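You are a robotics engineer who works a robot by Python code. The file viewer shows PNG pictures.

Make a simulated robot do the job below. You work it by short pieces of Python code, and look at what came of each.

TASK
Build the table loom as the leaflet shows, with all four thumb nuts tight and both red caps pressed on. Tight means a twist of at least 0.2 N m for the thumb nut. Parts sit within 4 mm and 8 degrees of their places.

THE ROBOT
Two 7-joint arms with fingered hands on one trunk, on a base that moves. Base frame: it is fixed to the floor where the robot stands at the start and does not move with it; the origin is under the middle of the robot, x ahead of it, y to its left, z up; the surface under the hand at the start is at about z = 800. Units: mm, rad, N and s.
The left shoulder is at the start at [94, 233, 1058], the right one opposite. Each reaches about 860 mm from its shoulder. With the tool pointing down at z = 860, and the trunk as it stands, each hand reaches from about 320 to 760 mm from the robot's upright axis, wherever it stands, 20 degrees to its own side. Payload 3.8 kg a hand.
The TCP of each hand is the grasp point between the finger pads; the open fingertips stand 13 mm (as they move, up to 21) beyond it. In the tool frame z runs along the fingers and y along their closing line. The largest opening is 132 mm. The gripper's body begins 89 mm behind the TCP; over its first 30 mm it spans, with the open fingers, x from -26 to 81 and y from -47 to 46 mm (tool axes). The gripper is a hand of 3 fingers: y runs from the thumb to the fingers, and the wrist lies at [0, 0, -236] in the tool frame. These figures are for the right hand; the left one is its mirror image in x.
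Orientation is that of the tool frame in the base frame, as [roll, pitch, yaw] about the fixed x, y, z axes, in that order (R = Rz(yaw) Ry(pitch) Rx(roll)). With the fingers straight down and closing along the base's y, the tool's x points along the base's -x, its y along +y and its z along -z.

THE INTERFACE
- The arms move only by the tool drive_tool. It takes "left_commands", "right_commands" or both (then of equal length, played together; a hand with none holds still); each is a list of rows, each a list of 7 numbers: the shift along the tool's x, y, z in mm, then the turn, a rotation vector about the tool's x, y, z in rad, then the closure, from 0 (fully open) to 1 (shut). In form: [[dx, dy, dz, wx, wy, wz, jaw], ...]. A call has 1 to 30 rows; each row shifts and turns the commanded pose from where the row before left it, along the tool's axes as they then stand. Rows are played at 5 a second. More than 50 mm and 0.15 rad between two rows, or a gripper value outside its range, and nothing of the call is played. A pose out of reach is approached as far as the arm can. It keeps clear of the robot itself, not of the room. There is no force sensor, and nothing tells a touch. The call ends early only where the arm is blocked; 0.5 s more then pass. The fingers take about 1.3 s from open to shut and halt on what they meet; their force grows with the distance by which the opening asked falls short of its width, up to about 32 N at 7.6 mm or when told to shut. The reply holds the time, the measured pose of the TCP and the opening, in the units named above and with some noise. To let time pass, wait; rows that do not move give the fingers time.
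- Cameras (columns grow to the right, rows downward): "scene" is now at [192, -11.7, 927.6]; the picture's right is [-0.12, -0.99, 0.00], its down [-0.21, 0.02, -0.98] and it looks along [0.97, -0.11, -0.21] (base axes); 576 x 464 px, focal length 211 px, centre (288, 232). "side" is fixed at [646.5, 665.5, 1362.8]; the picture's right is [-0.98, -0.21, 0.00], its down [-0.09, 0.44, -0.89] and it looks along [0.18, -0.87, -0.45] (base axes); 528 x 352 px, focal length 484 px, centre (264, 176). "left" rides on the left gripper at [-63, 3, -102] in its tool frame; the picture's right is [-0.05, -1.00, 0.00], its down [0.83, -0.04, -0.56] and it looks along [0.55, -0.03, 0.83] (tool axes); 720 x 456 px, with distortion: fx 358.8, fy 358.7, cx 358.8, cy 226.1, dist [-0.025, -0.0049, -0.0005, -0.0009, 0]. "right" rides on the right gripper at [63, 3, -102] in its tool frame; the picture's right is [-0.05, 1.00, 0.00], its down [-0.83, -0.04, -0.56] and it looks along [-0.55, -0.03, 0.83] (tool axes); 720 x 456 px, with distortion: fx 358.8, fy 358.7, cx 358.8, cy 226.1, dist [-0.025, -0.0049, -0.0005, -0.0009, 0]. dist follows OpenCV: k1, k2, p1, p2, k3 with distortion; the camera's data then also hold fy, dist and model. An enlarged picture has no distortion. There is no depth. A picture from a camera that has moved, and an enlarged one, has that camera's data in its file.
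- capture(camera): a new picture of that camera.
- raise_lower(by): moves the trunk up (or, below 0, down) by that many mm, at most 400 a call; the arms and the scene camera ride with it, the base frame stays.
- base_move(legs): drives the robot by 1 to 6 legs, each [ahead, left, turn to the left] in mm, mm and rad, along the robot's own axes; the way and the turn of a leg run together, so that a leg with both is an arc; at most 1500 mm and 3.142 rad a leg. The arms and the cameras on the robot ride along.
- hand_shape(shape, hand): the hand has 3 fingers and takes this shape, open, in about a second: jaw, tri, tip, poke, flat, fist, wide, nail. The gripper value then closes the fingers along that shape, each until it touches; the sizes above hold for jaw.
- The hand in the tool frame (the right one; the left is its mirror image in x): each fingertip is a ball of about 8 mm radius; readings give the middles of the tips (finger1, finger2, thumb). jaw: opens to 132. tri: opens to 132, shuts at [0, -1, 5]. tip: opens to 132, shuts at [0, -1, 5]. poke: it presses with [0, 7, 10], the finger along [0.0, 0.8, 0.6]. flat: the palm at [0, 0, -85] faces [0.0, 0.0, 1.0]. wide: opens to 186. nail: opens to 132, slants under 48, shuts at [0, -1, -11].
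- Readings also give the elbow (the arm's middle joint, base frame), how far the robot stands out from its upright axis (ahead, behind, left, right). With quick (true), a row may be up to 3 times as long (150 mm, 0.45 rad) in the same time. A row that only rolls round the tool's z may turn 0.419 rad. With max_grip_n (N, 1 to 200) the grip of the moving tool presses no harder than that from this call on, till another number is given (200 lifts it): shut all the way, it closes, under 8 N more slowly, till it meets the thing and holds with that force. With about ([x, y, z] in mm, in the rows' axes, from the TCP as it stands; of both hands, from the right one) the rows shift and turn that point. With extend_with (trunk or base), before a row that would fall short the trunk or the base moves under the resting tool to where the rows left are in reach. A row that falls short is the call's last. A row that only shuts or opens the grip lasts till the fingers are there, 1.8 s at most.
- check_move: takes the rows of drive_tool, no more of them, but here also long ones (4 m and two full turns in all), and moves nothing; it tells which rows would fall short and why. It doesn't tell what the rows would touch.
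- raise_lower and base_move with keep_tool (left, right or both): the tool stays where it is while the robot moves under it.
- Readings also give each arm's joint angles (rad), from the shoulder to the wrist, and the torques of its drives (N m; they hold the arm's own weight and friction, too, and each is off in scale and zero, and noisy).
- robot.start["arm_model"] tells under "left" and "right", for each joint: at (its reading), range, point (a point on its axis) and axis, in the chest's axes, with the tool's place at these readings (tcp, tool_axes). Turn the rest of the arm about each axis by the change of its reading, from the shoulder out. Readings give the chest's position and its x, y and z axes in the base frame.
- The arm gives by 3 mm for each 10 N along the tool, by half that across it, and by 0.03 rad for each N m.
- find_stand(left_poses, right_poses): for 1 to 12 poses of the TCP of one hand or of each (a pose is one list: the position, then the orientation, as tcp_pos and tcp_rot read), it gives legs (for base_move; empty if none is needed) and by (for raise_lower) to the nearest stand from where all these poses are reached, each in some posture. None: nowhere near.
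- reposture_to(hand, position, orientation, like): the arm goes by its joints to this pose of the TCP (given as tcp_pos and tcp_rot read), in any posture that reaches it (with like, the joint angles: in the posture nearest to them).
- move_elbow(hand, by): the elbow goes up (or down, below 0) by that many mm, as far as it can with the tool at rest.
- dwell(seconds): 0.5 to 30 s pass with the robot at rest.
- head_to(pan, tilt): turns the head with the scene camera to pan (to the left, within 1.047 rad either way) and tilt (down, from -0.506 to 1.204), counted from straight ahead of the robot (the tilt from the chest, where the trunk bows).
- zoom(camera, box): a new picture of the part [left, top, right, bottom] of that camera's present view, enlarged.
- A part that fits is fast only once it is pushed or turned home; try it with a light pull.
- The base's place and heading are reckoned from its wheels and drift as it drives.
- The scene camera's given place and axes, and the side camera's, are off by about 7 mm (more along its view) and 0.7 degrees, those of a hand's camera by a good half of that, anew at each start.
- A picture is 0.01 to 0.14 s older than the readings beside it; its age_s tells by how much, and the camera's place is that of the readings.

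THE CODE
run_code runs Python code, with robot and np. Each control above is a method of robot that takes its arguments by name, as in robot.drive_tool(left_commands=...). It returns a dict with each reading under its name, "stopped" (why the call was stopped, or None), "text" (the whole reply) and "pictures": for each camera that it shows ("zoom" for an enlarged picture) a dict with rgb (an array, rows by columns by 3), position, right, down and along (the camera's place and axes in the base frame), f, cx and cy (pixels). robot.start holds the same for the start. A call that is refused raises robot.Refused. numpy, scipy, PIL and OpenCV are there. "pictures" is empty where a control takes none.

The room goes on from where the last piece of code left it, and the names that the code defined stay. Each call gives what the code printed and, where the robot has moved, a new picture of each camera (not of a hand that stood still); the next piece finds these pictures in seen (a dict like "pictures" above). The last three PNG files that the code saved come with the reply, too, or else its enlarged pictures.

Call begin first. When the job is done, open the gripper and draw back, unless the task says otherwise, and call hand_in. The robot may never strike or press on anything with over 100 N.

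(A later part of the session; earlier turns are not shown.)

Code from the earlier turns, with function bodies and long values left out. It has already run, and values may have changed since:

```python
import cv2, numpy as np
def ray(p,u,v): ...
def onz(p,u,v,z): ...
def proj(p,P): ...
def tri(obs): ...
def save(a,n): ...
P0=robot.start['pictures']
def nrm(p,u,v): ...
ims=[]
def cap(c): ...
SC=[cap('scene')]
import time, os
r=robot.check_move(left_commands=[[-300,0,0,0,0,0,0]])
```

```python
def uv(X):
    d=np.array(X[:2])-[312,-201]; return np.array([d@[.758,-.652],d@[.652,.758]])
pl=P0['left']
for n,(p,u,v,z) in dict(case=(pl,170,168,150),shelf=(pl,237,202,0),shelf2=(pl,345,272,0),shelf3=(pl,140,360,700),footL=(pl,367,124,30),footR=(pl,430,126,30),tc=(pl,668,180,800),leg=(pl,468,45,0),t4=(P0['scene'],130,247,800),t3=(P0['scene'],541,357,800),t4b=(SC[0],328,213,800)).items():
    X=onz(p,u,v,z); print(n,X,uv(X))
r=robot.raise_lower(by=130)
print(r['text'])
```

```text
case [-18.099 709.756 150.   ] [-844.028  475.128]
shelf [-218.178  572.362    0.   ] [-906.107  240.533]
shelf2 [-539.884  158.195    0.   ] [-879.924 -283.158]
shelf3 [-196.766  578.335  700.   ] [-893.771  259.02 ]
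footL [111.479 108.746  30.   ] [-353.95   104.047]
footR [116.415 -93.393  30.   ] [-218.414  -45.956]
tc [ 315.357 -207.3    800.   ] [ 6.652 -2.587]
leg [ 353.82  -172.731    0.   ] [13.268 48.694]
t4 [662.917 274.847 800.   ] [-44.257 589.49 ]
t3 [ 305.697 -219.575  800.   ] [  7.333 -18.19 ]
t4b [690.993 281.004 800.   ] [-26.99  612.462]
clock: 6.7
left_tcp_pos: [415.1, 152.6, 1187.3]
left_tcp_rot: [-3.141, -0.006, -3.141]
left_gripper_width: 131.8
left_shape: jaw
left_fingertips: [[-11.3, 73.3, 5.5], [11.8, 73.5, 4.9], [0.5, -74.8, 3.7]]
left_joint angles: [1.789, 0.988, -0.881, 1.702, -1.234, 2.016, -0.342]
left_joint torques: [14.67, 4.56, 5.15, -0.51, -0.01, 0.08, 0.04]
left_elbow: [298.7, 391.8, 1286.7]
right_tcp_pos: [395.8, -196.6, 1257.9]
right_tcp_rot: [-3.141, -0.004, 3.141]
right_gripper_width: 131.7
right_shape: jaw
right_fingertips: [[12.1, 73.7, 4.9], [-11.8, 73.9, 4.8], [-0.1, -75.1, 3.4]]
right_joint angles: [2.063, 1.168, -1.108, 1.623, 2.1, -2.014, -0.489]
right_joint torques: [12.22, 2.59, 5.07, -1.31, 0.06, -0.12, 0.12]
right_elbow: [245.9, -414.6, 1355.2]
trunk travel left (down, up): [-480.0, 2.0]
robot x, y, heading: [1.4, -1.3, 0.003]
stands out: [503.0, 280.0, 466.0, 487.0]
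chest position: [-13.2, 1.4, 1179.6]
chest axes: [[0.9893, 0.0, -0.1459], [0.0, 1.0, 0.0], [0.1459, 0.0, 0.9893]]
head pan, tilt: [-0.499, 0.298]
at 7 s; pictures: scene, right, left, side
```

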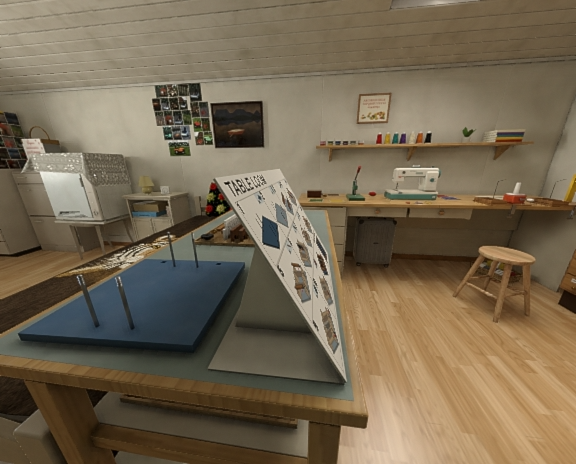

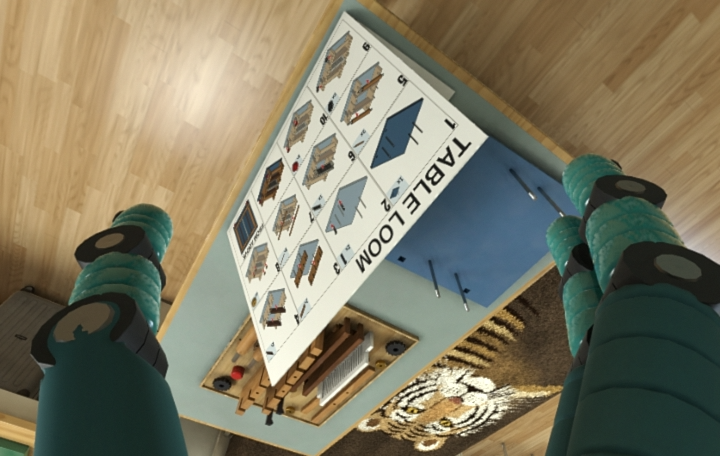

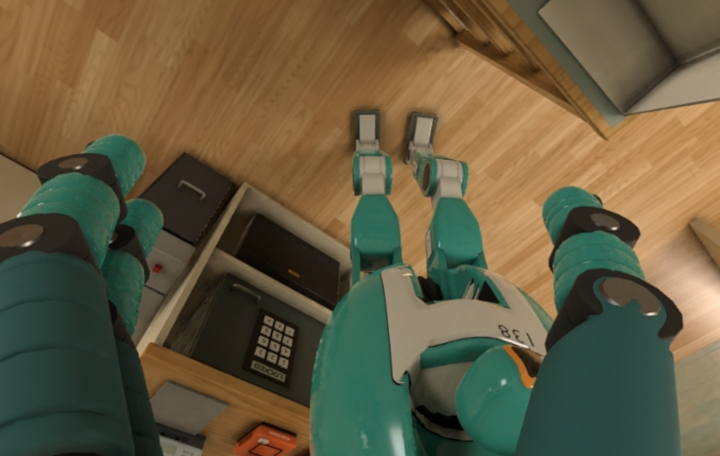

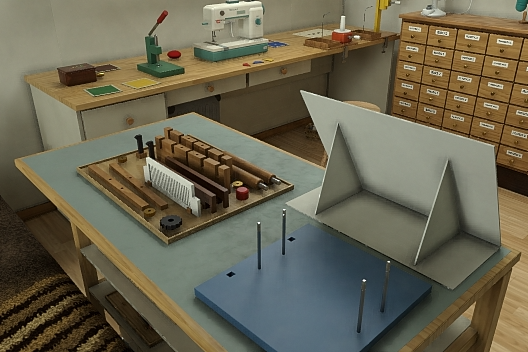

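```python
lib=r'''
import cv2, numpy as np, time
from PIL import Image
from scipy.spatial.transform import Rotation as Rot
from scipy.optimize import least_squares
def E2R(e): return Rot.from_euler('xyz',e).as_matrix()
def R2E(R): return Rot.from_matrix(R).as_euler('xyz')
def RV(v): return Rot.from_rotvec(np.array(v,float)).as_matrix()
def VR(R): return Rot.from_matrix(R).as_rotvec()
def Rz(a): return RV([0,0,a])
def T(R=None,p=None):
    M=np.eye(4)
    if R is not None: M[:3,:3]=R
    if p is not None: M[:3,3]=p
    return M
inv=np.linalg.inv
def tp(M,P): return np.array(P,float)@M[:3,:3].T+M[:3,3]
def ortho(p,z,c,ax,half,res):
    # top view: picture right = ax, up = ax turned 90 deg left
    ax=np.array([np.cos(ax),np.sin(ax)]);ay=np.array([-ax[1],ax[0]])
    xs=np.arange(-half[0],half[0],res);ys=np.arange(half[1],-half[1],-res)
    X,Y=np.meshgrid(xs,ys)
    P=np.stack([c[0]+X*ax[0]+Y*ay[0],c[1]+X*ax[1]+Y*ay[1],np.full_like(X,z,dtype=float)],-1).reshape(-1,3)
    q=proj(p,P).reshape(X.shape+(2,)).astype(np.float32)
    return cv2.remap(p['rgb'],q[...,0],q[...,1],cv2.INTER_CUBIC)
AM=robot.start['arm_model']
def _rod(a,t):
    K=np.array([[0,-a[2],a[1]],[a[2],0,-a[0]],[-a[1],a[0],0]]);return np.eye(3)+np.sin(t)*K+(1-np.cos(t))*K@K
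_AM={h:dict(at=np.array(AM[h]['at']),pt=np.array(AM[h]['point']),ax=np.array(AM[h]['axis'])/np.linalg.norm(AM[h]['axis'],axis=1)[:,None],rg=np.array(AM[h]['range']),T0=T(np.array(AM[h]['tool_axes']).T,AM[h]['tcp'])) for h in ('left','right')}
def fk(h,q,C=np.eye(4),full=False):
    m=_AM[h];M=C.copy();pts=[];axs=[]
    for i in range(7):
        pts.append(M[:3,:3]@m['pt'][i]+M[:3,3]);axs.append(M[:3,:3]@m['ax'][i])
        R=_rod(m['ax'][i],q[i]-m['at'][i]);M=M@T(R,m['pt'][i]-R@m['pt'][i])
    M=M@m['T0']
    return (M,np.array(pts),np.array(axs)) if full else M
def chest(r): return T(np.array(r['chest axes']).T,r['chest position'])
def tcp(r,h): return T(E2R(r[h+'_tcp_rot']),r[h+'_tcp_pos'])
def ik(h,G,C,q0,it=60,marg=0.03):
    m=_AM[h];q=np.array(q0,float);lo=m['rg'][:,0]+marg;hi=m['rg'][:,1]-marg
    for k in range(it):
        M,pts,axs=fk(h,q,C,True)
        e=np.r_[(G[:3,3]-M[:3,3])/300,VR(G[:3,:3]@M[:3,:3].T)]
        if np.linalg.norm(e)<2e-4: break
        J=np.vstack([np.cross(axs,M[:3,3]-pts).T/300,axs.T])
        w=np.ones(7)
        for _ in range(3):
            Jw=J*w;dq=w*(Jw.T@np.linalg.solve(Jw@Jw.T+1e-3*np.eye(6),e))
            bad=((q<=lo+1e-6)&(dq<0))|((q>=hi-1e-6)&(dq>0))
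            if not bad.any(): break
            w[bad]=0
        s=np.abs(dq).max()
        if s>0.3:dq*=0.3/s
        q=np.clip(q+dq,lo,hi)
    return q,np.linalg.norm(e[:3])*300,np.linalg.norm(e[3:])
'''
open('lib1.py','w').write(lib);exec(lib)
for h in ('left','right'):
    M,pts,axs=fk(h,r[h+'_joint angles'],chest(r),True);print(M[:3,3],r[h+'_tcp_pos'],VR(M[:3,:3].T@tcp(r,h)[:3,:3]));print(pts)
ang=np.radians(-39)
c=np.array([312,-201])+500*np.array([np.cos(ang),np.sin(ang)])+300*np.array([-np.sin(ang),np.cos(ang)])
a=ortho(seen['right'],800,c,ang,(650,420),1.0);b=ortho(seen['side'],800,c,ang,(650,420),1.0)
save(a,'a.png');save(b,'b.png')
```

```text
[ 412.803  153.535 1186.258] [415.1, 152.6, 1187.3] [ 0.    -0.001 -0.002]
[[   6.586  175.3   1176.682]
 [  29.74   236.999 1197.215]
 [ 106.784  290.886 1219.834]
 [ 298.802  393.405 1286.295]
 [ 352.819  325.805 1335.791]
 [ 414.495  153.669 1422.605]
 [ 414.071  153.678 1367.593]]
[ 393.697 -196.268 1258.307] [395.8, -196.6, 1257.9] [ 0.002 -0.002 -0.   ]
[[   6.586 -172.5   1176.682]
 [  28.531 -232.6   1202.443]
 [  90.334 -294.409 1243.889]
 [ 248.253 -415.902 1354.008]
 [ 308.506 -357.777 1408.052]
 [ 395.06  -196.608 1494.569]
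 [ 394.751 -196.575 1439.643]]
at 7 s; pictures: a.png, b.png
```

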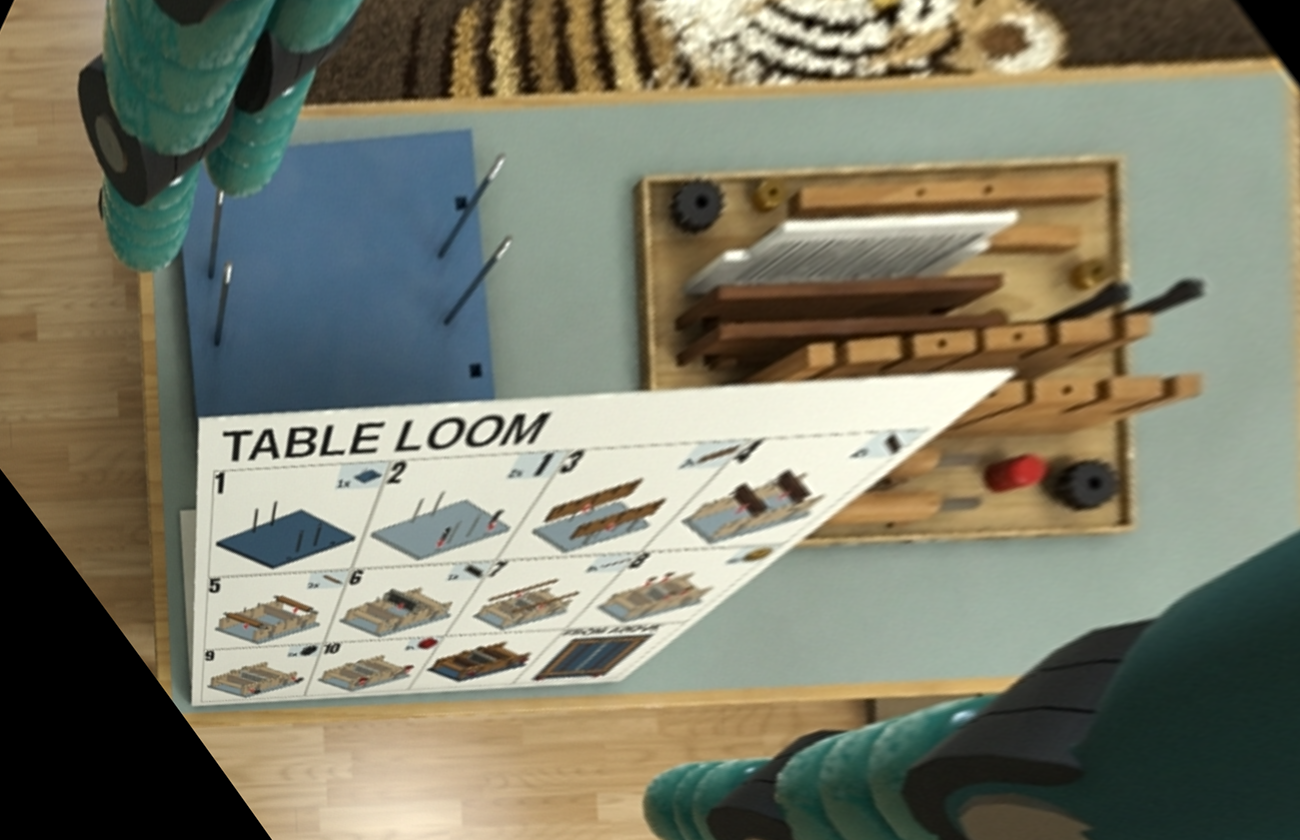

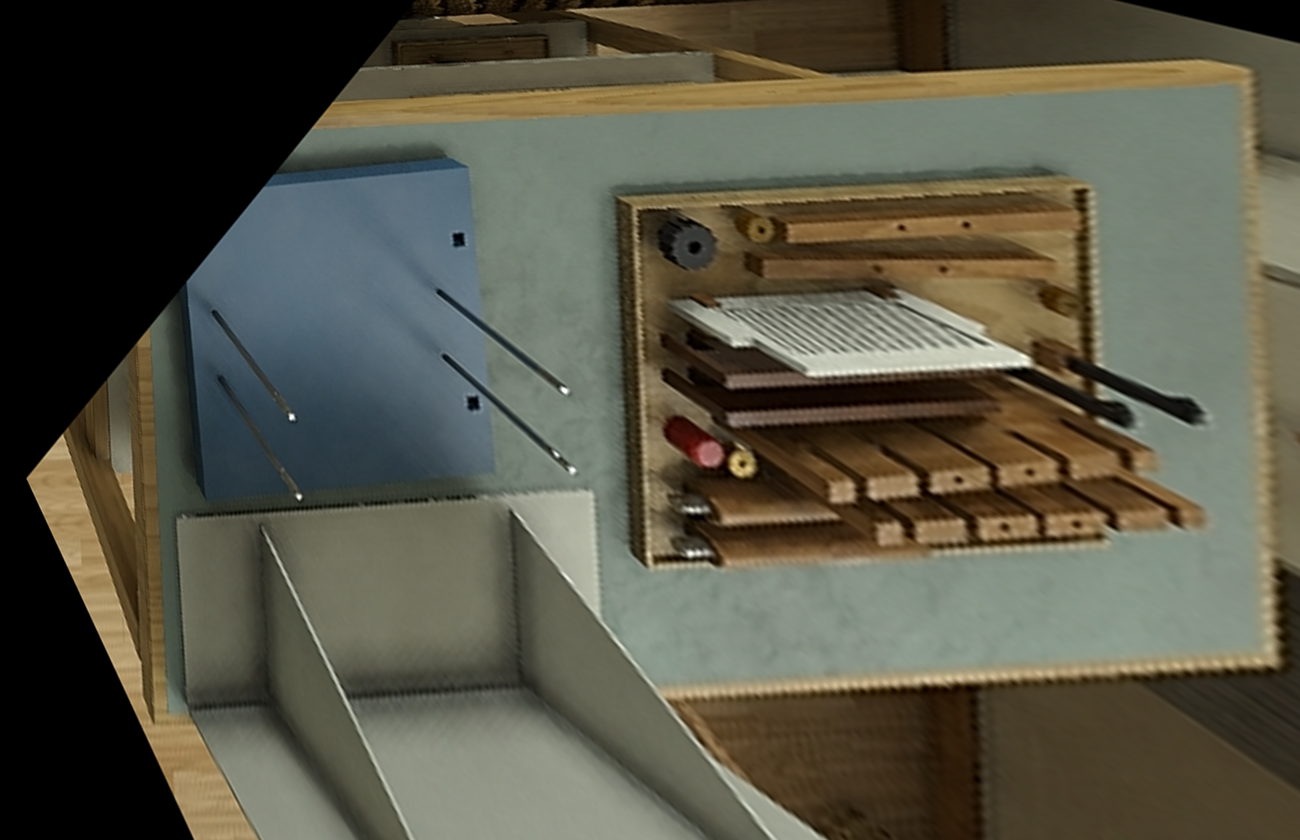

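```python
lib=r'''
class S: pass
if 'st' not in globals():
    st=S(); st.W=T(Rz(np.radians(-36.4)),[315,-212,0]); st.jaw={'left':0.,'right':0.}; st.r=None
    st.HE={'left':np.eye(4),'right':np.eye(4)}
def upd(r):
    if 'left_tcp_pos' in r: st.r=r
    if r.get('stopped'): print('STOPPED:',r['stopped'])
    return r
def cur(h): return inv(st.W)@tcp(st.r,h)      # TCP in table frame
def rob():
    x,y,a=st.r['robot x, y, heading'];return inv(st.W)@T(Rz(a),[x,y,0])
def yaw(M): return np.arctan2(M[1,0],M[0,0])
def show(*hs):
    B=rob();print('robot',B[:2,3].round(0),round(np.degrees(yaw(B)),1),'chest z',st.r['chest position'][2],'out',st.r['stands out'],'t',st.r['clock'])
    for h in hs or ('left','right'):
        M=cur(h);print(h,M[:3,3].round(1),'x',M[:3,0],'z',M[:3,2],'w',st.r[h+'_gripper_width'],'q',np.round(st.r[h+'_joint angles'],2),'elb',tp(inv(st.W),st.r[h+'_elbow']).round(0))
def down(h,p,camdir,tilt=0.,roll=0.):
    """tool down; camdir (deg) = heading in which the hand camera looks; tilt (deg) leans the fingers forward along camdir"""
    a=np.radians(camdir);f=np.array([np.cos(a),np.sin(a),0]);z=np.array([0,0,-1.])
    x=-f if h=='right' else f
    R=np.array([x,np.cross(z,x),z]).T
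    R=RV(np.cross(z,f)*np.radians(tilt))@RV(f*np.radians(roll))@R
    return T(R,p)
def mkrows(A,B,jaw,step=35.,rstep=0.12,n=None):
    w=VR(A[:3,:3].T@B[:3,:3]);d=B[:3,3]-A[:3,3]
    if n is None: n=int(max(1,np.ceil(np.linalg.norm(d)/step),np.ceil(np.linalg.norm(w)/rstep)))
    return [list(map(float,np.r_[(A[:3,:3]@RV(w*i/n)).T@d/n,w/n,jaw])) for i in range(n)]
def play(h,rows,**kw):
    for i in range(0,len(rows),30):
        r=upd(robot.drive_tool(**{h+'_commands':rows[i:i+30]},**kw))
        if r.get('stopped') or any('short' in k for k in r):
            print([ (k,v) for k,v in r.items() if 'short' in k]);return False
    return True
def go(h,*Gs,step=35.,rstep=0.12,jaw=None,fix=0,**kw):
    if jaw is not None: st.jaw[h]=jaw
    A=cur(h);rows=[]
    for G in Gs:
        rows+=mkrows(A,G,st.jaw[h],step,rstep);A=G
    ok=play(h,rows,**kw)
    for i in range(fix):
        if not ok: break
        M=cur(h)
        if np.linalg.norm(M[:3,3]-A[:3,3])<0.25 and np.linalg.norm(VR(M[:3,:3].T@A[:3,:3]))<0.002: break
        ok=play(h,mkrows(M,A,st.jaw[h],step,rstep),**kw)
    return ok
def err(h,G):
    M=cur(h);return np.r_[(M[:3,3]-G[:3,3]).round(2),np.degrees(VR(M[:3,:3]@G[:3,:3].T)).round(2)]
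def sh(M,x=0,y=0,z=0): return T(None,[x,y,z])@M
def chk(h,*Gs):
    A=cur(h);rows=[]
    for G in Gs: rows+=mkrows(A,G,st.jaw[h],300,1.0);A=G
    return robot.check_move(**{h+'_commands':rows})['text'].split('\n')[0]
def walk(*ps,**kw):
    A=rob();legs=[]
    for x,y,a in ps:
        B=T(Rz(np.radians(a)),[x,y,0]);D=inv(A)@B;t=yaw(D)
        if abs(t)>1e-3:
            V=np.array([[np.sin(t),-(1-np.cos(t))],[1-np.cos(t),np.sin(t)]])/t;d=np.linalg.solve(V,D[:2,3])
        else: d=D[:2,3]
        legs.append([float(d[0]),float(d[1]),float(t)]);A=B
    return upd(robot.base_move(legs=legs,**kw))
'''
open('lib2.py','w').write(lib);exec(lib)
upd(robot.head_to(pan=0,tilt=0.4))
show()
walk((-420,-16,36.4),(-420,-16,0),(-420,400,0))
show()
```

```text
robot [-378.  -17.] 36.6 chest z 1180.2 out [500.0, 280.0, 466.0, 487.0] t 8.0
left [-138.2  351.3 1189.3] x [-0.805 -0.593  0.001] z [ 0.    -0.002 -1.   ] w 131.8 q [ 1.79  0.99 -0.88  1.7  -1.23  2.02 -0.34] elb [-371.  473. 1288.]
right [  53.4   56.9 1260.5] x [-0.805 -0.594 -0.   ] z [-0.001  0.001 -1.   ] w 131.7 q [ 2.06  1.17 -1.11  1.62  2.1  -2.01 -0.49] elb [  63. -201. 1360.]
robot [-432.  400.] 1.5 chest z 1180.8 out [499.0, 280.0, 466.0, 487.0] t 14.2
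left [ -25.1  562.7 1189. ] x [-1.    -0.024 -0.001] z [ 0.001 -0.001 -1.   ] w 131.8 q [ 1.79  0.99 -0.88  1.7  -1.23  2.02 -0.34] elb [-147.  801. 1290.]
right [ -36.9  212.2 1261.5] x [-1.    -0.022  0.001] z [-0.001  0.001 -1.   ] w 131.7 q [ 2.07  1.17 -1.11  1.62  2.1  -2.02 -0.49] elb [-173.  -10. 1357.]
at 14 s; pictures: scene, right, left, side
```

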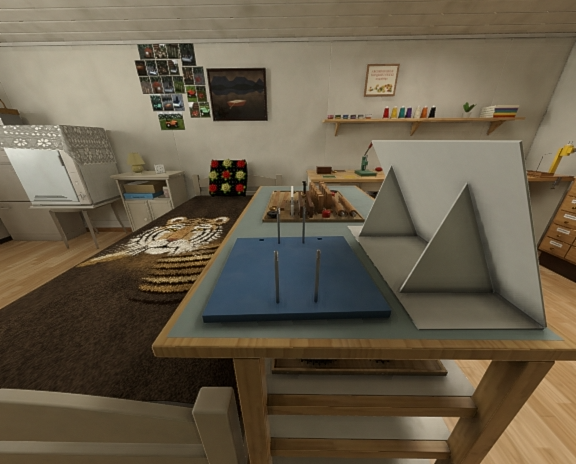

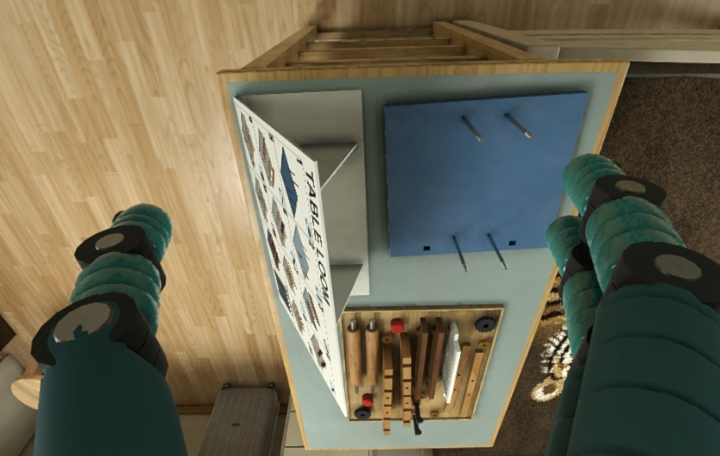

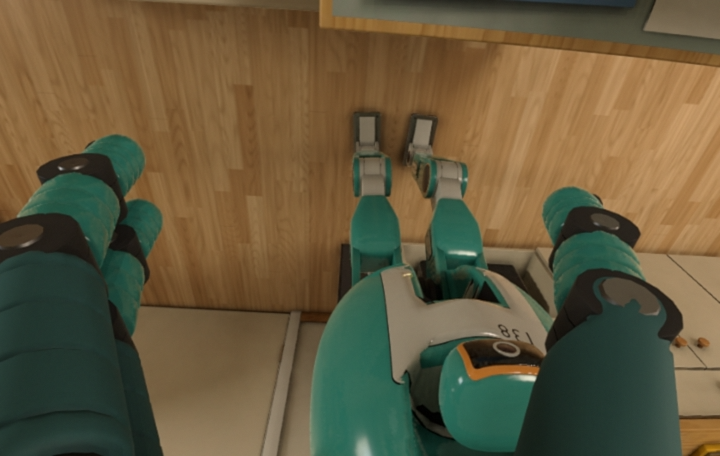

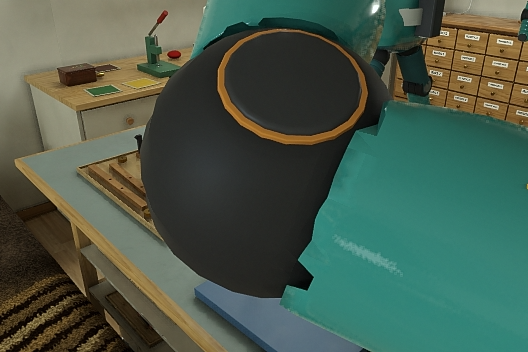

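```python
def Cw(): return inv(st.W)@chest(st.r)
def repos(h,G,like=None):
    M=st.W@G;kw={} if like is None else dict(like=[float(x) for x in like])
    return upd(robot.reposture_to(hand=h,position=[float(x) for x in M[:3,3]],orientation=[float(x) for x in R2E(M[:3,:3])],**kw))
for n,(u,v,z) in dict(post=(440,22,0),post2=(528,47,680),foot=(700,47,680)).items(): print(n,tp(inv(st.W),onz(seen['right'],u,v,z)))
print(tp(inv(st.W),tri([(seen['right'],528,47),(seen['scene'],193,403)])[0]))
G=down('left',[0,600,1120],0)
q,e1,e2=ik('left',G,Cw(),[1.8,1,-0.9,1.7,1.9,-1.9,-0.4]);print(q,e1,e2)
t0=time.time()
repos('left',G,q);show('left');print(err('left',G),time.time()-t0)
for i in range(4):
    t0=time.time();play('left',[[0,0,0,0,0,0,0]]);print(st.r['left_tcp_pos'],st.r['left_tcp_rot'],st.r['chest position'],st.r['clock'],time.time()-t0,list(st.r['pictures']))
t0=time.time();z=robot.zoom(camera='right',box=[380,80,600,260]);print(time.time()-t0,z['text'])
```

```text
post [ -1.85  482.795   0.   ]
post2 [-10.099 504.937 680.   ]
foot [ -8.134 816.537 680.   ]
[ -0.428 556.811 627.225]
[ 1.657  1.082 -0.96   1.75   1.805 -1.884 -0.505] 0.00018035927029120906 4.225890264445548e-07
robot [-432.  400.] 1.5 chest z 1179.8 out [487.0, 280.0, 498.0, 487.0] t 20.0
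left [   0.3  598.8 1119.6] x [ 1.    -0.003  0.006] z [ 0.006 -0.003 -1.   ] w 131.8 q [ 1.67  1.1  -0.98  1.76  1.82 -1.86 -0.51] elb [-163.  835. 1262.]
[ 0.31 -1.18 -0.4  -0.15 -0.34 -0.16] 3.321056604385376
[670.2, 271.6, 1120.3] [3.138, 0.006, -0.636] [190.8, 375.1, 1179.8] 20.5 0.291593074798584 []
[670.2, 271.6, 1120.4] [3.138, 0.006, -0.636] [190.7, 375.1, 1179.8] 20.7 0.2558748722076416 []
[670.2, 271.5, 1120.4] [3.138, 0.006, -0.636] [190.8, 375.1, 1179.8] 21.0 0.21372461318969727 []
[670.2, 271.5, 1120.4] [3.138, 0.006, -0.636] [190.7, 375.1, 1179.8] 21.3 0.21984195709228516 []
0.7949056625366211 2.49 times; it has an f, cx and cy of its own
at 21 s; pictures: scene, left, side, 053_zoom.png
```

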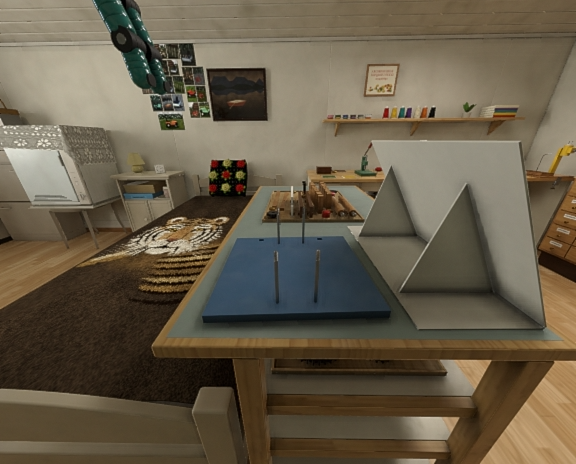

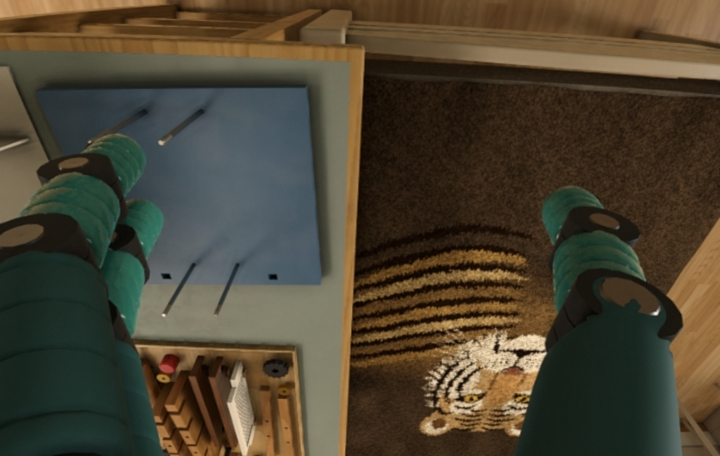

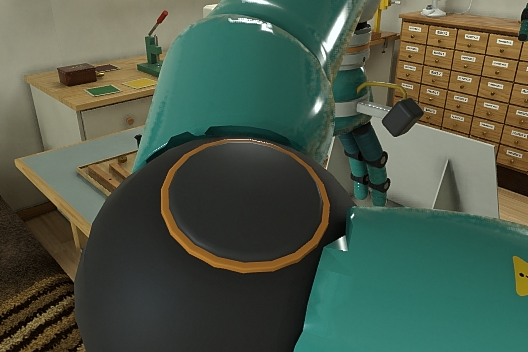

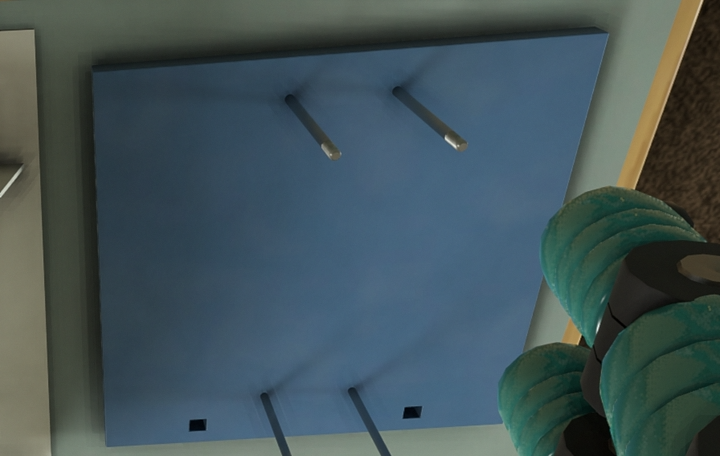

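```python
lib=r'''
def orth(R):
    U,s,V=np.linalg.svd(R);return U@V
CAMN={'left':T(orth(np.array([[-.05,-1,0],[.83,-.04,-.56],[.55,-.03,.83]]).T),[-63,3,-102]),'right':T(orth(np.array([[-.05,1,0],[-.83,-.04,-.56],[-.55,-.03,.83]]).T),[63,3,-102])}
if not hasattr(st,'CC'): st.CC={c:np.eye(4) for c in ('left','right','scene','side')}
def X6(x): return T(RV(x[3:6]),x[:3])
class Pic:
    def __init__(s,p,cam):
        s.cam=cam;s.rgb=p['rgb'];s.f=p['f'];s.cx=p['cx'];s.cy=p['cy'];s.fy=p.get('fy',p['f']);s.dist=p.get('dist')
        s.raw=T(orth(np.array([p['right'],p['down'],p['along']]).T),p['position']);s.ep=getattr(st,'ep',0);s.Wd=None
        s.tcp={h:tcp(st.r,h) for h in ('left','right')};s.w={h:st.r[h+'_gripper_width'] for h in ('left','right')};s.fix=None
        s.tips={h:np.array(st.r[h+'_fingertips']) for h in ('left','right')}
    def Wm(s):
        if s.cam=='side': return st.Wside
        return st.W if s.ep==st.ep else st.Whist[s.ep]
    def pose(s): return s.fix if s.fix is not None else inv(s.Wm())@s.raw@st.CC[s.cam]
    def hand(s,h): return inv(st.W if s.ep==st.ep else st.Whist[s.ep])@s.tcp[h]
    def pc(s,Q):
        x=Q[...,0]/Q[...,2];y=Q[...,1]/Q[...,2]
        if s.dist is not None:
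            k1,k2,p1,p2,k3=s.dist;r2=np.minimum(x*x+y*y,3);rad=1+k1*r2+k2*r2*r2
            x,y=x*rad+2*p1*x*y+p2*(r2+2*x*x),y*rad+p1*(r2+2*y*y)+2*p2*x*y
        return np.stack([x*s.f+s.cx+PO,y*s.fy+s.cy+PO],-1)
    def proj(s,P): return s.pc(tp(inv(s.pose()),P))
    def ray(s,u,v):
        x=(u-PO-s.cx)/s.f;y=(v-PO-s.cy)/s.fy
        if s.dist is not None: x,y=cv2.undistortPoints(np.array([[[u-PO,v-PO]]],float),np.array([[s.f,0,s.cx],[0,s.fy,s.cy],[0,0,1.]]),np.array(s.dist,float))[0,0]
        M=s.pose();d=M[:3,:3]@[x,y,1];return M[:3,3],d/np.linalg.norm(d)
    def onz(s,u,v,z,F=np.eye(4),ax=2):
        o,d=s.ray(u,v);o=tp(inv(F),o);d=F[:3,:3].T@d;return o+d*(z-o[ax])/d[ax]
PO=-0.5
if not hasattr(st,'ep'): st.ep=0;st.Whist={};st.Wside=st.W.copy()
SZ={'left':(720,456),'right':(720,456),'scene':(576,464),'side':(528,352)}
def snap(c):
    r=robot.capture(camera=c);return Pic(r['pictures'][c],c)
def zoomb(c,box): return Pic(robot.zoom(camera=c,box=[float(b) for b in box])['pictures']['zoom'],c)
def live(c):
    if c in ('left','right'):
        p=dict(robot.start['pictures'][c]);M=tcp(st.r,c)@CAMN[c]
        p.update(position=M[:3,3],right=M[:3,0],down=M[:3,1],along=M[:3,2]);return Pic(p,c)
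    return snap(c)
def zoomat(c,P,k=4.,base=None):
    b=base or live(c);u,v=b.proj(P);w,h=SZ[c];a=w/k/2;d=h/k/2
    u=np.clip(u,a,w-a);v=np.clip(v,d,h-d);return zoomb(c,[u-a,v-d,u+a,v+d])
def tri(*obs):
    A=np.zeros((3,3));b=np.zeros(3);L=[]
    for p,u,v in obs:
        o,d=p.ray(u,v);M=np.eye(3)-np.outer(d,d);A+=M;b+=M@o;L.append((M,o))
    X=np.linalg.solve(A,b);return X,[round(float(np.linalg.norm(M@(X-o))),2) for M,o in L]
def ortho(p,z,c,half,res,F=np.eye(4)):
    X,Y=np.meshgrid(np.arange(-half[0],half[0],res)+c[0],np.arange(half[1],-half[1],-res)+c[1])
    q=p.proj(tp(F,np.stack([X,Y,np.full_like(X,z,dtype=float)],-1))).astype(np.float32)
    return cv2.remap(p.rgb,q[...,0],q[...,1],cv2.INTER_CUBIC)
def grid(ims,n=2,name=None):
    ims=[i.rgb if isinstance(i,Pic) else i for i in ims];h=max(i.shape[0] for i in ims);w=max(i.shape[1] for i in ims)
    o=np.zeros((h*int(np.ceil(len(ims)/n)),w*min(n,len(ims)),3),np.uint8)
    for k,i in enumerate(ims): o[k//n*h:k//n*h+i.shape[0],k%n*w:k%n*w+i.shape[1]]=i
    if name: save(o,name)
    return o
def lookat(h,P,dist,az,dep):
    G=down(h,[0,0,0],az,tilt=90-33.6-dep);C=G@CAMN[h]
    return T(None,np.array(P,float)-C[:3,2]*dist-C[:3,3])@G
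# clearance from the easel (sheet + gussets as a solid wedge)
_g=np.array([[u,v,z] for u in np.linspace(15,450,30) for t in np.linspace(0,1,20) for v,z in [(15+160*t,800+272*t)]]+[[u,v,z] for u in (100,360) for t in np.linspace(0,1,12) for v,z in [(145+60*t,1020-215*t)]])
def armsph(h,q,C):
    M,pts,_=fk(h,q,C,True);sx=1 if h=='right' else -1;L=[]
    for t in np.linspace(0,1,6): L.append([*(pts[1]*(1-t)+pts[3]*t),75])
    for t in np.linspace(0,1,7): L.append([*(pts[3]*(1-t)+pts[5]*t),65])
    for p,r in [((0,0,-190),52),((0,0,-140),52),((0,0,-100),50),((68*sx,0,-112),35),((0,45,-50),35),((0,-45,-50),35),((0,40,-5),35),((0,-40,-5),35)]: L.append([*tp(M,p),r])
    return np.array(L)
def clear(h,q=None,C=None):
    L=armsph(h,st.r[h+'_joint angles'] if q is None else q,Cw() if C is None else C)
    return float((np.linalg.norm(L[:,None,:3]-_g[None],axis=2)-L[:,3:4]).min())
def sim(h,*Gs,q=None,C=None,A=None):
    q=np.array(st.r[h+'_joint angles'] if q is None else q);C=Cw() if C is None else C;A=fk(h,q,C) if A is None else A;out=[]
    for G in Gs:
        w=VR(A[:3,:3].T@G[:3,:3]);n=int(max(1,np.linalg.norm(w)/0.2,np.linalg.norm(G[:3,3]-A[:3,3])/50));cl=1e9;em=0
        for i in range(1,n+1):
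            q,e1,e2=ik(h,T(A[:3,:3]@RV(w*i/n),A[:3,3]+(G[:3,3]-A[:3,3])*i/n),C,q);cl=min(cl,clear(h,q,C));em=max(em,e1+e2*300)
        out.append((round(em,1),round(cl),q.round(2)));A=G
    return out
'''
open('lib3.py','w').write(lib);exec(lib)
_walk=walk
def walk(*ps,**kw):
    r=_walk(*ps,**kw);st.Whist[st.ep]=st.W.copy();st.ep+=1;return r
walk((-320,440,0));show()
PC=[190,420,815]
for h in ('left','right'):
    Gs=[lookat(h,PC,350,az,dep) for az,dep in [(0,60),(0,45),(-40,55),(-80,60),(0,75),(40,55),(80,65)]]
    for G,o in zip(Gs,sim(h,*Gs)): print(G[:3,3].round(0),o)
```

```text
robot [-320.  438.] 0.1 chest z 1180.5 out [488.0, 280.0, 497.0, 488.0] t 23.1
left [ 116.1  628.6 1120.2] x [ 1.    -0.024 -0.002] z [-0.002 -0.005 -1.   ] w 131.8 q [ 1.67  1.09 -0.99  1.75  1.82 -1.87 -0.51] elb [ -39.  866. 1262.]
right [  70.2  241.7 1262.2] x [-1.    -0.001 -0.002] z [ 0.002  0.002 -1.   ] w 131.7 q [ 2.07  1.17 -1.11  1.62  2.1  -2.01 -0.49] elb [ -74.   23. 1358.]
[  71.  413. 1012.] (np.float64(0.1), 158, array([ 1.7 ,  0.53, -1.17,  1.66,  1.69, -1.68, -0.09]))
[ 24. 413. 974.] (np.float64(0.0), 164, array([ 1.69,  0.54, -1.28,  2.04,  1.42, -1.6 ,  0.27]))
[  81.  502. 1001.] (np.float64(0.0), 193, array([ 1.63,  0.82, -1.2 ,  1.9 ,  1.65, -1.6 , -0.84]))
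[ 162.  536. 1012.] (np.float64(0.1), 277, array([ 1.67,  0.76, -1.22,  1.54,  1.64, -1.7 , -1.84]))
[ 126.  413. 1036.] (np.float64(0.0), 158, array([ 1.8 ,  0.4 , -1.25,  1.08,  1.94, -1.81, -0.48]))
[  91.  327. 1001.] (np.float64(0.0), 79, array([ 1.9 ,  0.31, -1.39,  1.37,  1.75, -1.51,  0.57]))
[ 179.  319. 1021.] (np.float64(0.0), 76, array([ 1.89,  0.26, -1.35,  0.95,  1.83, -1.47,  0.9 ]))
[  71.  427. 1012.] (np.float64(0.1), 103, array([ 1.8 ,  0.69, -1.34,  1.75,  1.81, -1.53, -0.13]))
[ 24. 427. 974.] (np.float64(0.1), 115, array([ 1.83,  0.69, -1.45,  2.14,  1.5 , -1.41,  0.27]))
[  91.  513. 1001.] (np.float64(0.0), 110, array([ 1.88,  0.42, -1.39,  1.51,  1.75, -1.5 ,  0.59]))
[ 176.  539. 1012.] (np.float64(0.0), 113, array([ 1.9 ,  0.28, -1.4 ,  1.  ,  1.82, -1.5 ,  0.93]))
[ 126.  427. 1036.] (np.float64(0.0), 86, array([ 1.76,  0.51, -1.24,  1.19,  1.94, -1.81, -0.47]))
[  81.  338. 1001.] (np.float64(0.1), 89, array([ 1.61,  0.93, -1.19,  1.96,  1.66, -1.58, -0.89]))
[ 165.  321. 1021.] (np.float64(0.1), 82, array([ 1.7 ,  0.76, -1.25,  1.51,  1.64, -1.77, -1.86]))
at 23 s; pictures: scene, right, left, side
```

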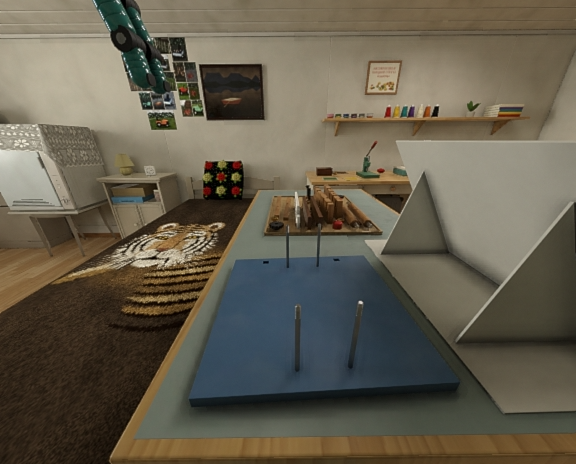

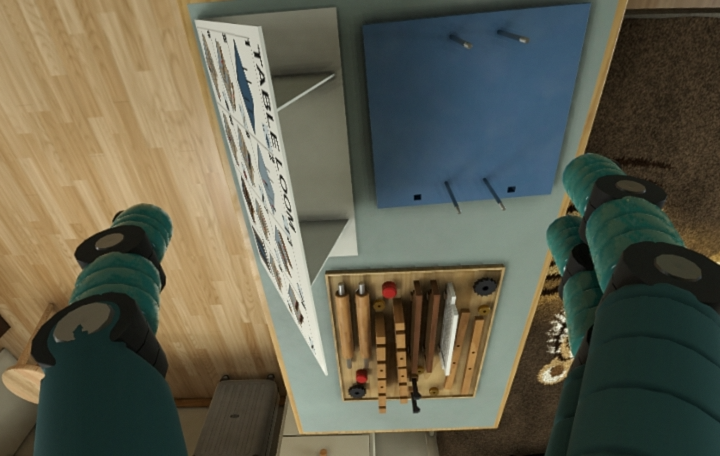

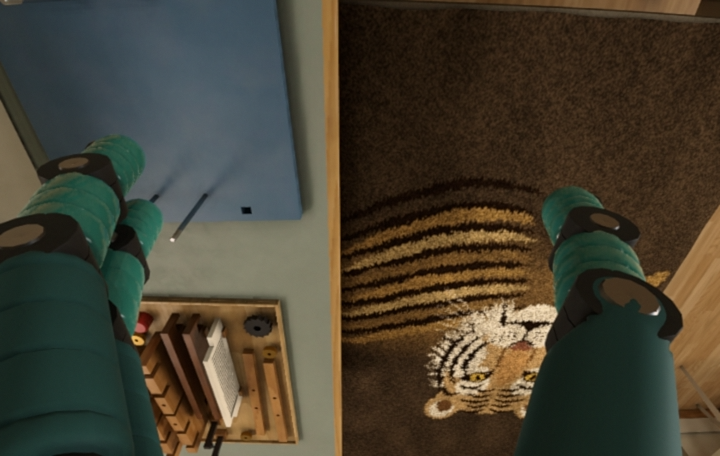

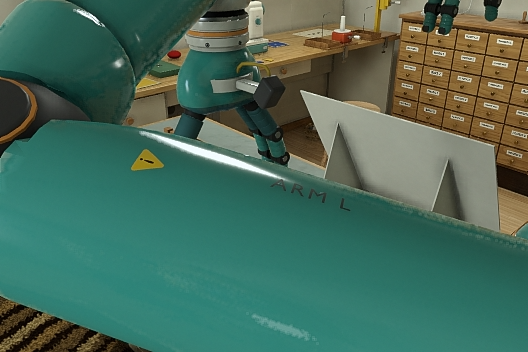

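```python
go('right',down('right',[0,60,1270],0))
CAL={'left':[],'right':[]}
def tiles4(h):
    return [zoomb(h,b) for b in ([140,60,380,212],[340,60,580,212],[140,200,380,352],[340,200,580,352])]
t0=time.time()
h='left'
for az,dep,d in [(0,60,380),(0,45,360),(-40,55,350),(-85,55,350),(0,78,390),(40,58,360),(75,68,380)]:
    G=lookat(h,PC,d,az,dep);ok=go(h,G);print(ok,err(h,G),round(clear(h)),st.r[h+'_joint angles'],st.r['chest position'][2])
    if not ok: break
    upd(robot.dwell(seconds=0.5))
    CAL[h].append([snap(h)]+tiles4(h))
go(h,lookat(h,PC,380,0,60),down(h,[0,720,1150],0))
print(time.time()-t0)
grid([c[0] for c in CAL['left']][:6],3,'a.png');
```

```text
True [-3.61  4.29 -0.04  0.09  0.18 -0.16] 161 [1.761, 0.567, -1.175, 1.717, 1.772, -1.676, -0.038] 1179.7
True [ 3.09 -1.65 -2.8   0.2   0.11  0.29] 161 [1.754, 0.548, -1.314, 2.042, 1.461, -1.56, 0.293] 1180.2
True [ 0.91 -0.32  2.73 -0.43  0.17 -0.22] 258 [1.662, 0.827, -1.222, 1.902, 1.667, -1.573, -0.846] 1180.2
True [ 1.17 -1.52 -0.07  0.34 -0.35 -0.  ] 332 [1.62, 0.845, -1.211, 1.576, 1.642, -1.604, -1.981] 1180.4
True [-1.52  0.4   1.31 -0.3  -0.11  0.19] 162 [1.88, 0.375, -1.253, 0.939, 2.026, -1.897, -0.527] 1180.7
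True [-1.03 -1.8  -1.49  0.4   0.11 -0.23] 85 [1.957, 0.335, -1.431, 1.347, 1.862, -1.464, 0.517] 1179.8
True [ 1.59  1.87 -1.85 -0.12  0.36  0.01] 103 [1.953, 0.316, -1.393, 0.981, 1.972, -1.454, 0.799] 1179.7
36.52263331413269
at 46 s; pictures: scene, right, left, side
```

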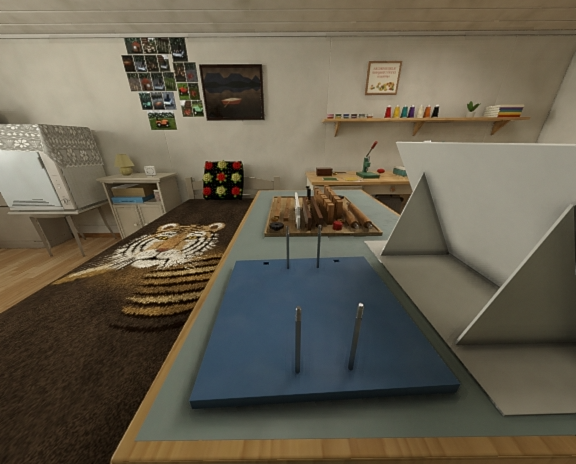

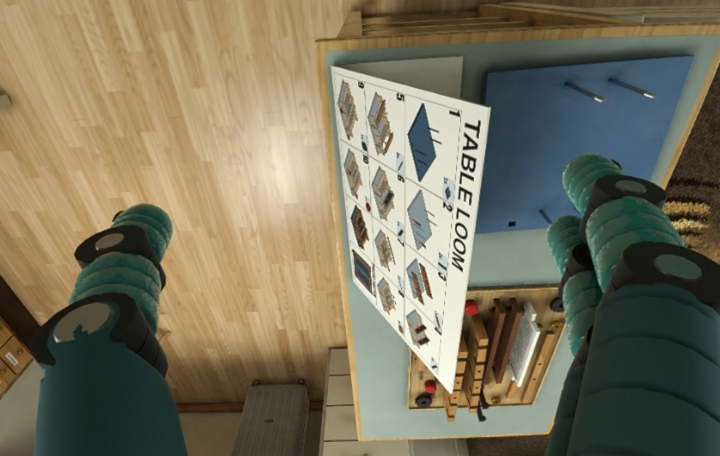

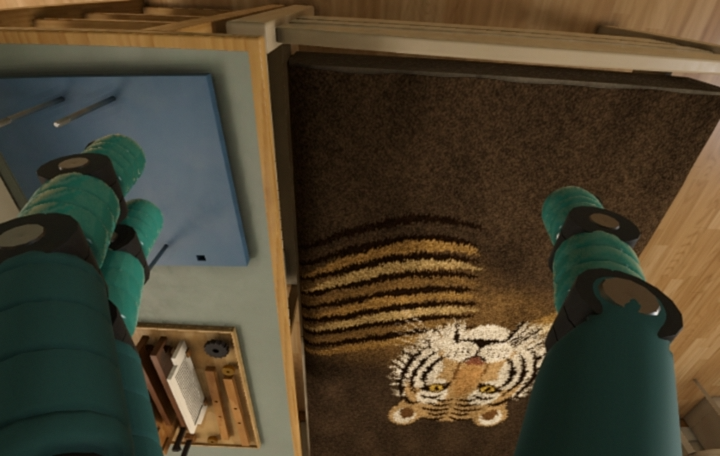

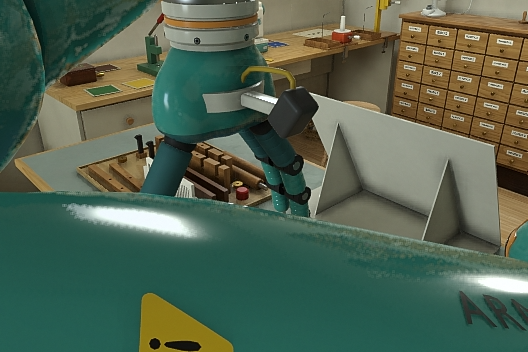

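```python
st.n=0
def out(ims,n=2):
    st.n+=1;grid(ims if isinstance(ims,list) else [ims],n,'o%04d.png'%st.n)
h='right'
go(h,down(h,[60,400,1200],0))
for az,dep,d in [(0,60,380),(0,45,360),(40,55,350),(85,55,350),(0,78,390),(-40,58,360),(-75,68,380)]:
    G=lookat(h,PC,d,az,dep);ok=go(h,G);print(ok,err(h,G),round(clear(h)),st.r[h+'_joint angles'],st.r['chest position'][2])
    if not ok: break
    upd(robot.dwell(seconds=0.5));print('   ',err(h,G))
    CAL[h].append([snap(h)]+tiles4(h))
go(h,lookat(h,PC,380,0,60))
out([c[0] for c in CAL['left']][:6],3);out([c[0] for c in CAL['right']][:6],3)
```

```text
True [-2.14 -1.11 -3.54 -0.09 -0.1  -0.01] 171 [2.297, 0.693, -1.897, 1.808, 2.236, -1.119, -0.307] 1180.6
    [-2.44 -1.21 -3.24  0.02 -0.1  -0.02]
True [ 1.54  3.94 -1.5  -0.09  0.11 -0.03] 181 [2.485, 0.562, -2.073, 2.143, 1.852, -0.747, 0.215] 1179.3
    [ 1.4   3.46 -2.   -0.2   0.28  0.  ]
True [-1.02 -3.    5.93  0.   -0.04 -0.13] 88 [2.224, 0.935, -1.979, 1.969, 2.019, -1.044, -1.047] 1180.6
    [-1.16 -3.48  6.03 -0.01 -0.05 -0.3 ]
True [ 0.44 -1.18 -1.77  0.31 -0.17  0.53] 16 [2.018, 0.965, -1.861, 1.623, 2.005, -1.201, -2.152] 1180.4
    [ 0.38 -1.09 -1.77  0.3  -0.29  0.24]
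True [ 0.05  1.2  -0.09 -0.08  0.    0.13] 173 [2.138, 0.49, -1.847, 1.058, 2.505, -1.649, -0.731] 1180.1
    [ 0.09  1.48 -0.59 -0.03  0.17  0.17]
True [ 1.05 -0.8  -3.39 -0.04 -0.19 -0.18] 209 [2.299, 0.401, -1.962, 1.471, 2.347, -1.077, 0.302] 1181.9
    [ 1.19 -0.82 -2.99 -0.01 -0.06  0.05]
True [-1.41  2.21  1.35 -0.06  0.37 -0.4 ] 187 [2.197, 0.412, -1.899, 1.126, 2.464, -1.196, 0.642] 1181.4
    [-1.39  2.35  1.25 -0.02  0.2  -0.38]
at 67 s; pictures: scene, right, side
```

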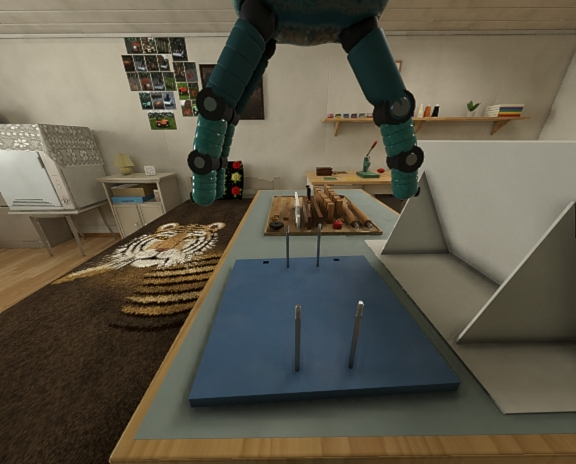

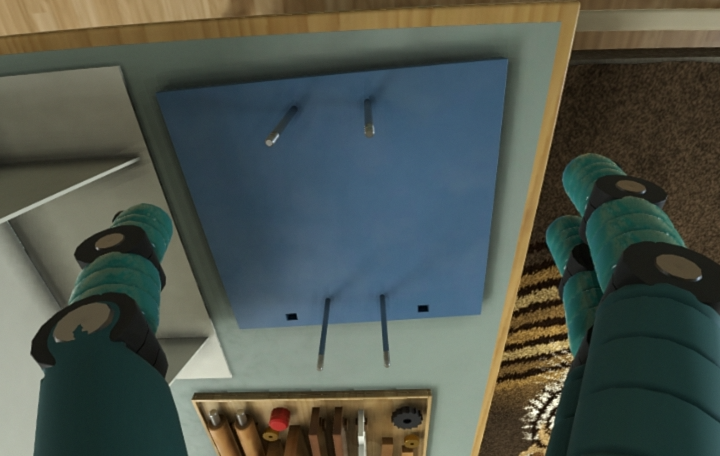

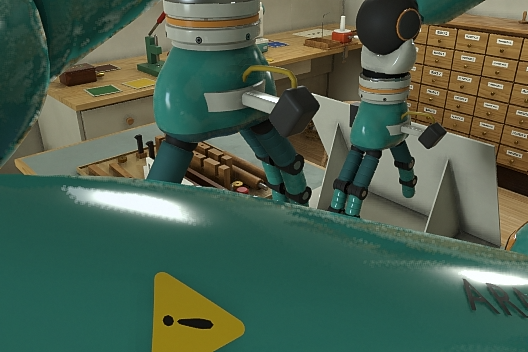

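```python
def out(ims,n=2,s=1.):
    st.n+=1;o=grid(ims if isinstance(ims,list) else [ims],n);s=min(s,1800/o.shape[1],1400/o.shape[0])
    if s!=1:o=cv2.resize(o,None,fx=s,fy=s,interpolation=cv2.INTER_AREA if s<1 else cv2.INTER_CUBIC)
    save(o,'o%04d.png'%st.n)
G=lookat('right',PC,380,0,60)
for i in range(6):
    upd(robot.dwell(seconds=0.5));print(err('right',G),st.r['chest position'],st.r['right_joint angles'],st.r['left_tcp_pos'])
for d in ([0,0,0],[2,0,0],[2,0,0],[0,1,0],[0,1,0],[0,0,-1],[0,0,-1],[0,0,0]):
    A=cur('right');play('right',[[*d,0,0,0,0]]);B=cur('right');print(d,(inv(A)@B)[:3,3],np.degrees(VR((inv(A)@B)[:3,:3])))
out([c[0] for c in CAL['left']][:6],3);out([c[0] for c in CAL['right']][:6],3)
```

```text
[ 2.55 -4.61 -0.24 -0.2  -0.33  0.34] [304.7, 339.7, 1179.6] [2.185, 0.73, -1.744, 1.801, 2.122, -1.236, -0.244] [740.7, 368.1, 1152.6]
[ 2.55 -4.61 -0.34 -0.2  -0.33  0.34] [304.7, 339.6, 1179.6] [2.185, 0.73, -1.744, 1.801, 2.122, -1.236, -0.244] [740.7, 368.0, 1152.5]
[ 2.49 -4.53 -0.34 -0.2  -0.33  0.34] [304.8, 339.6, 1179.6] [2.185, 0.73, -1.744, 1.801, 2.122, -1.236, -0.244] [740.8, 368.0, 1152.5]
[ 2.55 -4.61 -0.34 -0.2  -0.33  0.34] [304.8, 339.6, 1179.6] [2.185, 0.73, -1.744, 1.801, 2.122, -1.236, -0.244] [740.8, 368.0, 1152.5]
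[ 2.55 -4.61 -0.34 -0.2  -0.33  0.34] [304.8, 339.6, 1179.6] [2.185, 0.73, -1.744, 1.801, 2.122, -1.236, -0.244] [740.8, 368.0, 1152.5]
[ 2.55 -4.61 -0.34 -0.2  -0.33  0.34] [304.8, 339.6, 1179.6] [2.185, 0.73, -1.744, 1.801, 2.122, -1.236, -0.244] [740.8, 368.0, 1152.5]
[0, 0, 0] [0. 0. 0.] [-0. -0.  0.]
[2, 0, 0] [1.864 1.366 0.001] [-0. -0.  0.]
[2, 0, 0] [2.996 1.402 0.166] [-0. -0.  0.]
[0, 1, 0] [-1.123  0.132  1.738] [-0. -0.  0.]
[0, 1, 0] [ 1.045  0.926 -2.047] [-0. -0.  0.]
[0, 0, -1] [ 0.463  0.117 -2.178] [-0. -0.  0.]
[0, 0, -1] [-0.392  0.739  1.077] [-0. -0.  0.]
[0, 0, 0] [-0.122 -0.023 -0.307] [-0. -0.  0.]
at 74 s; pictures: scene, right, side, o0003.png, o0004.png
```

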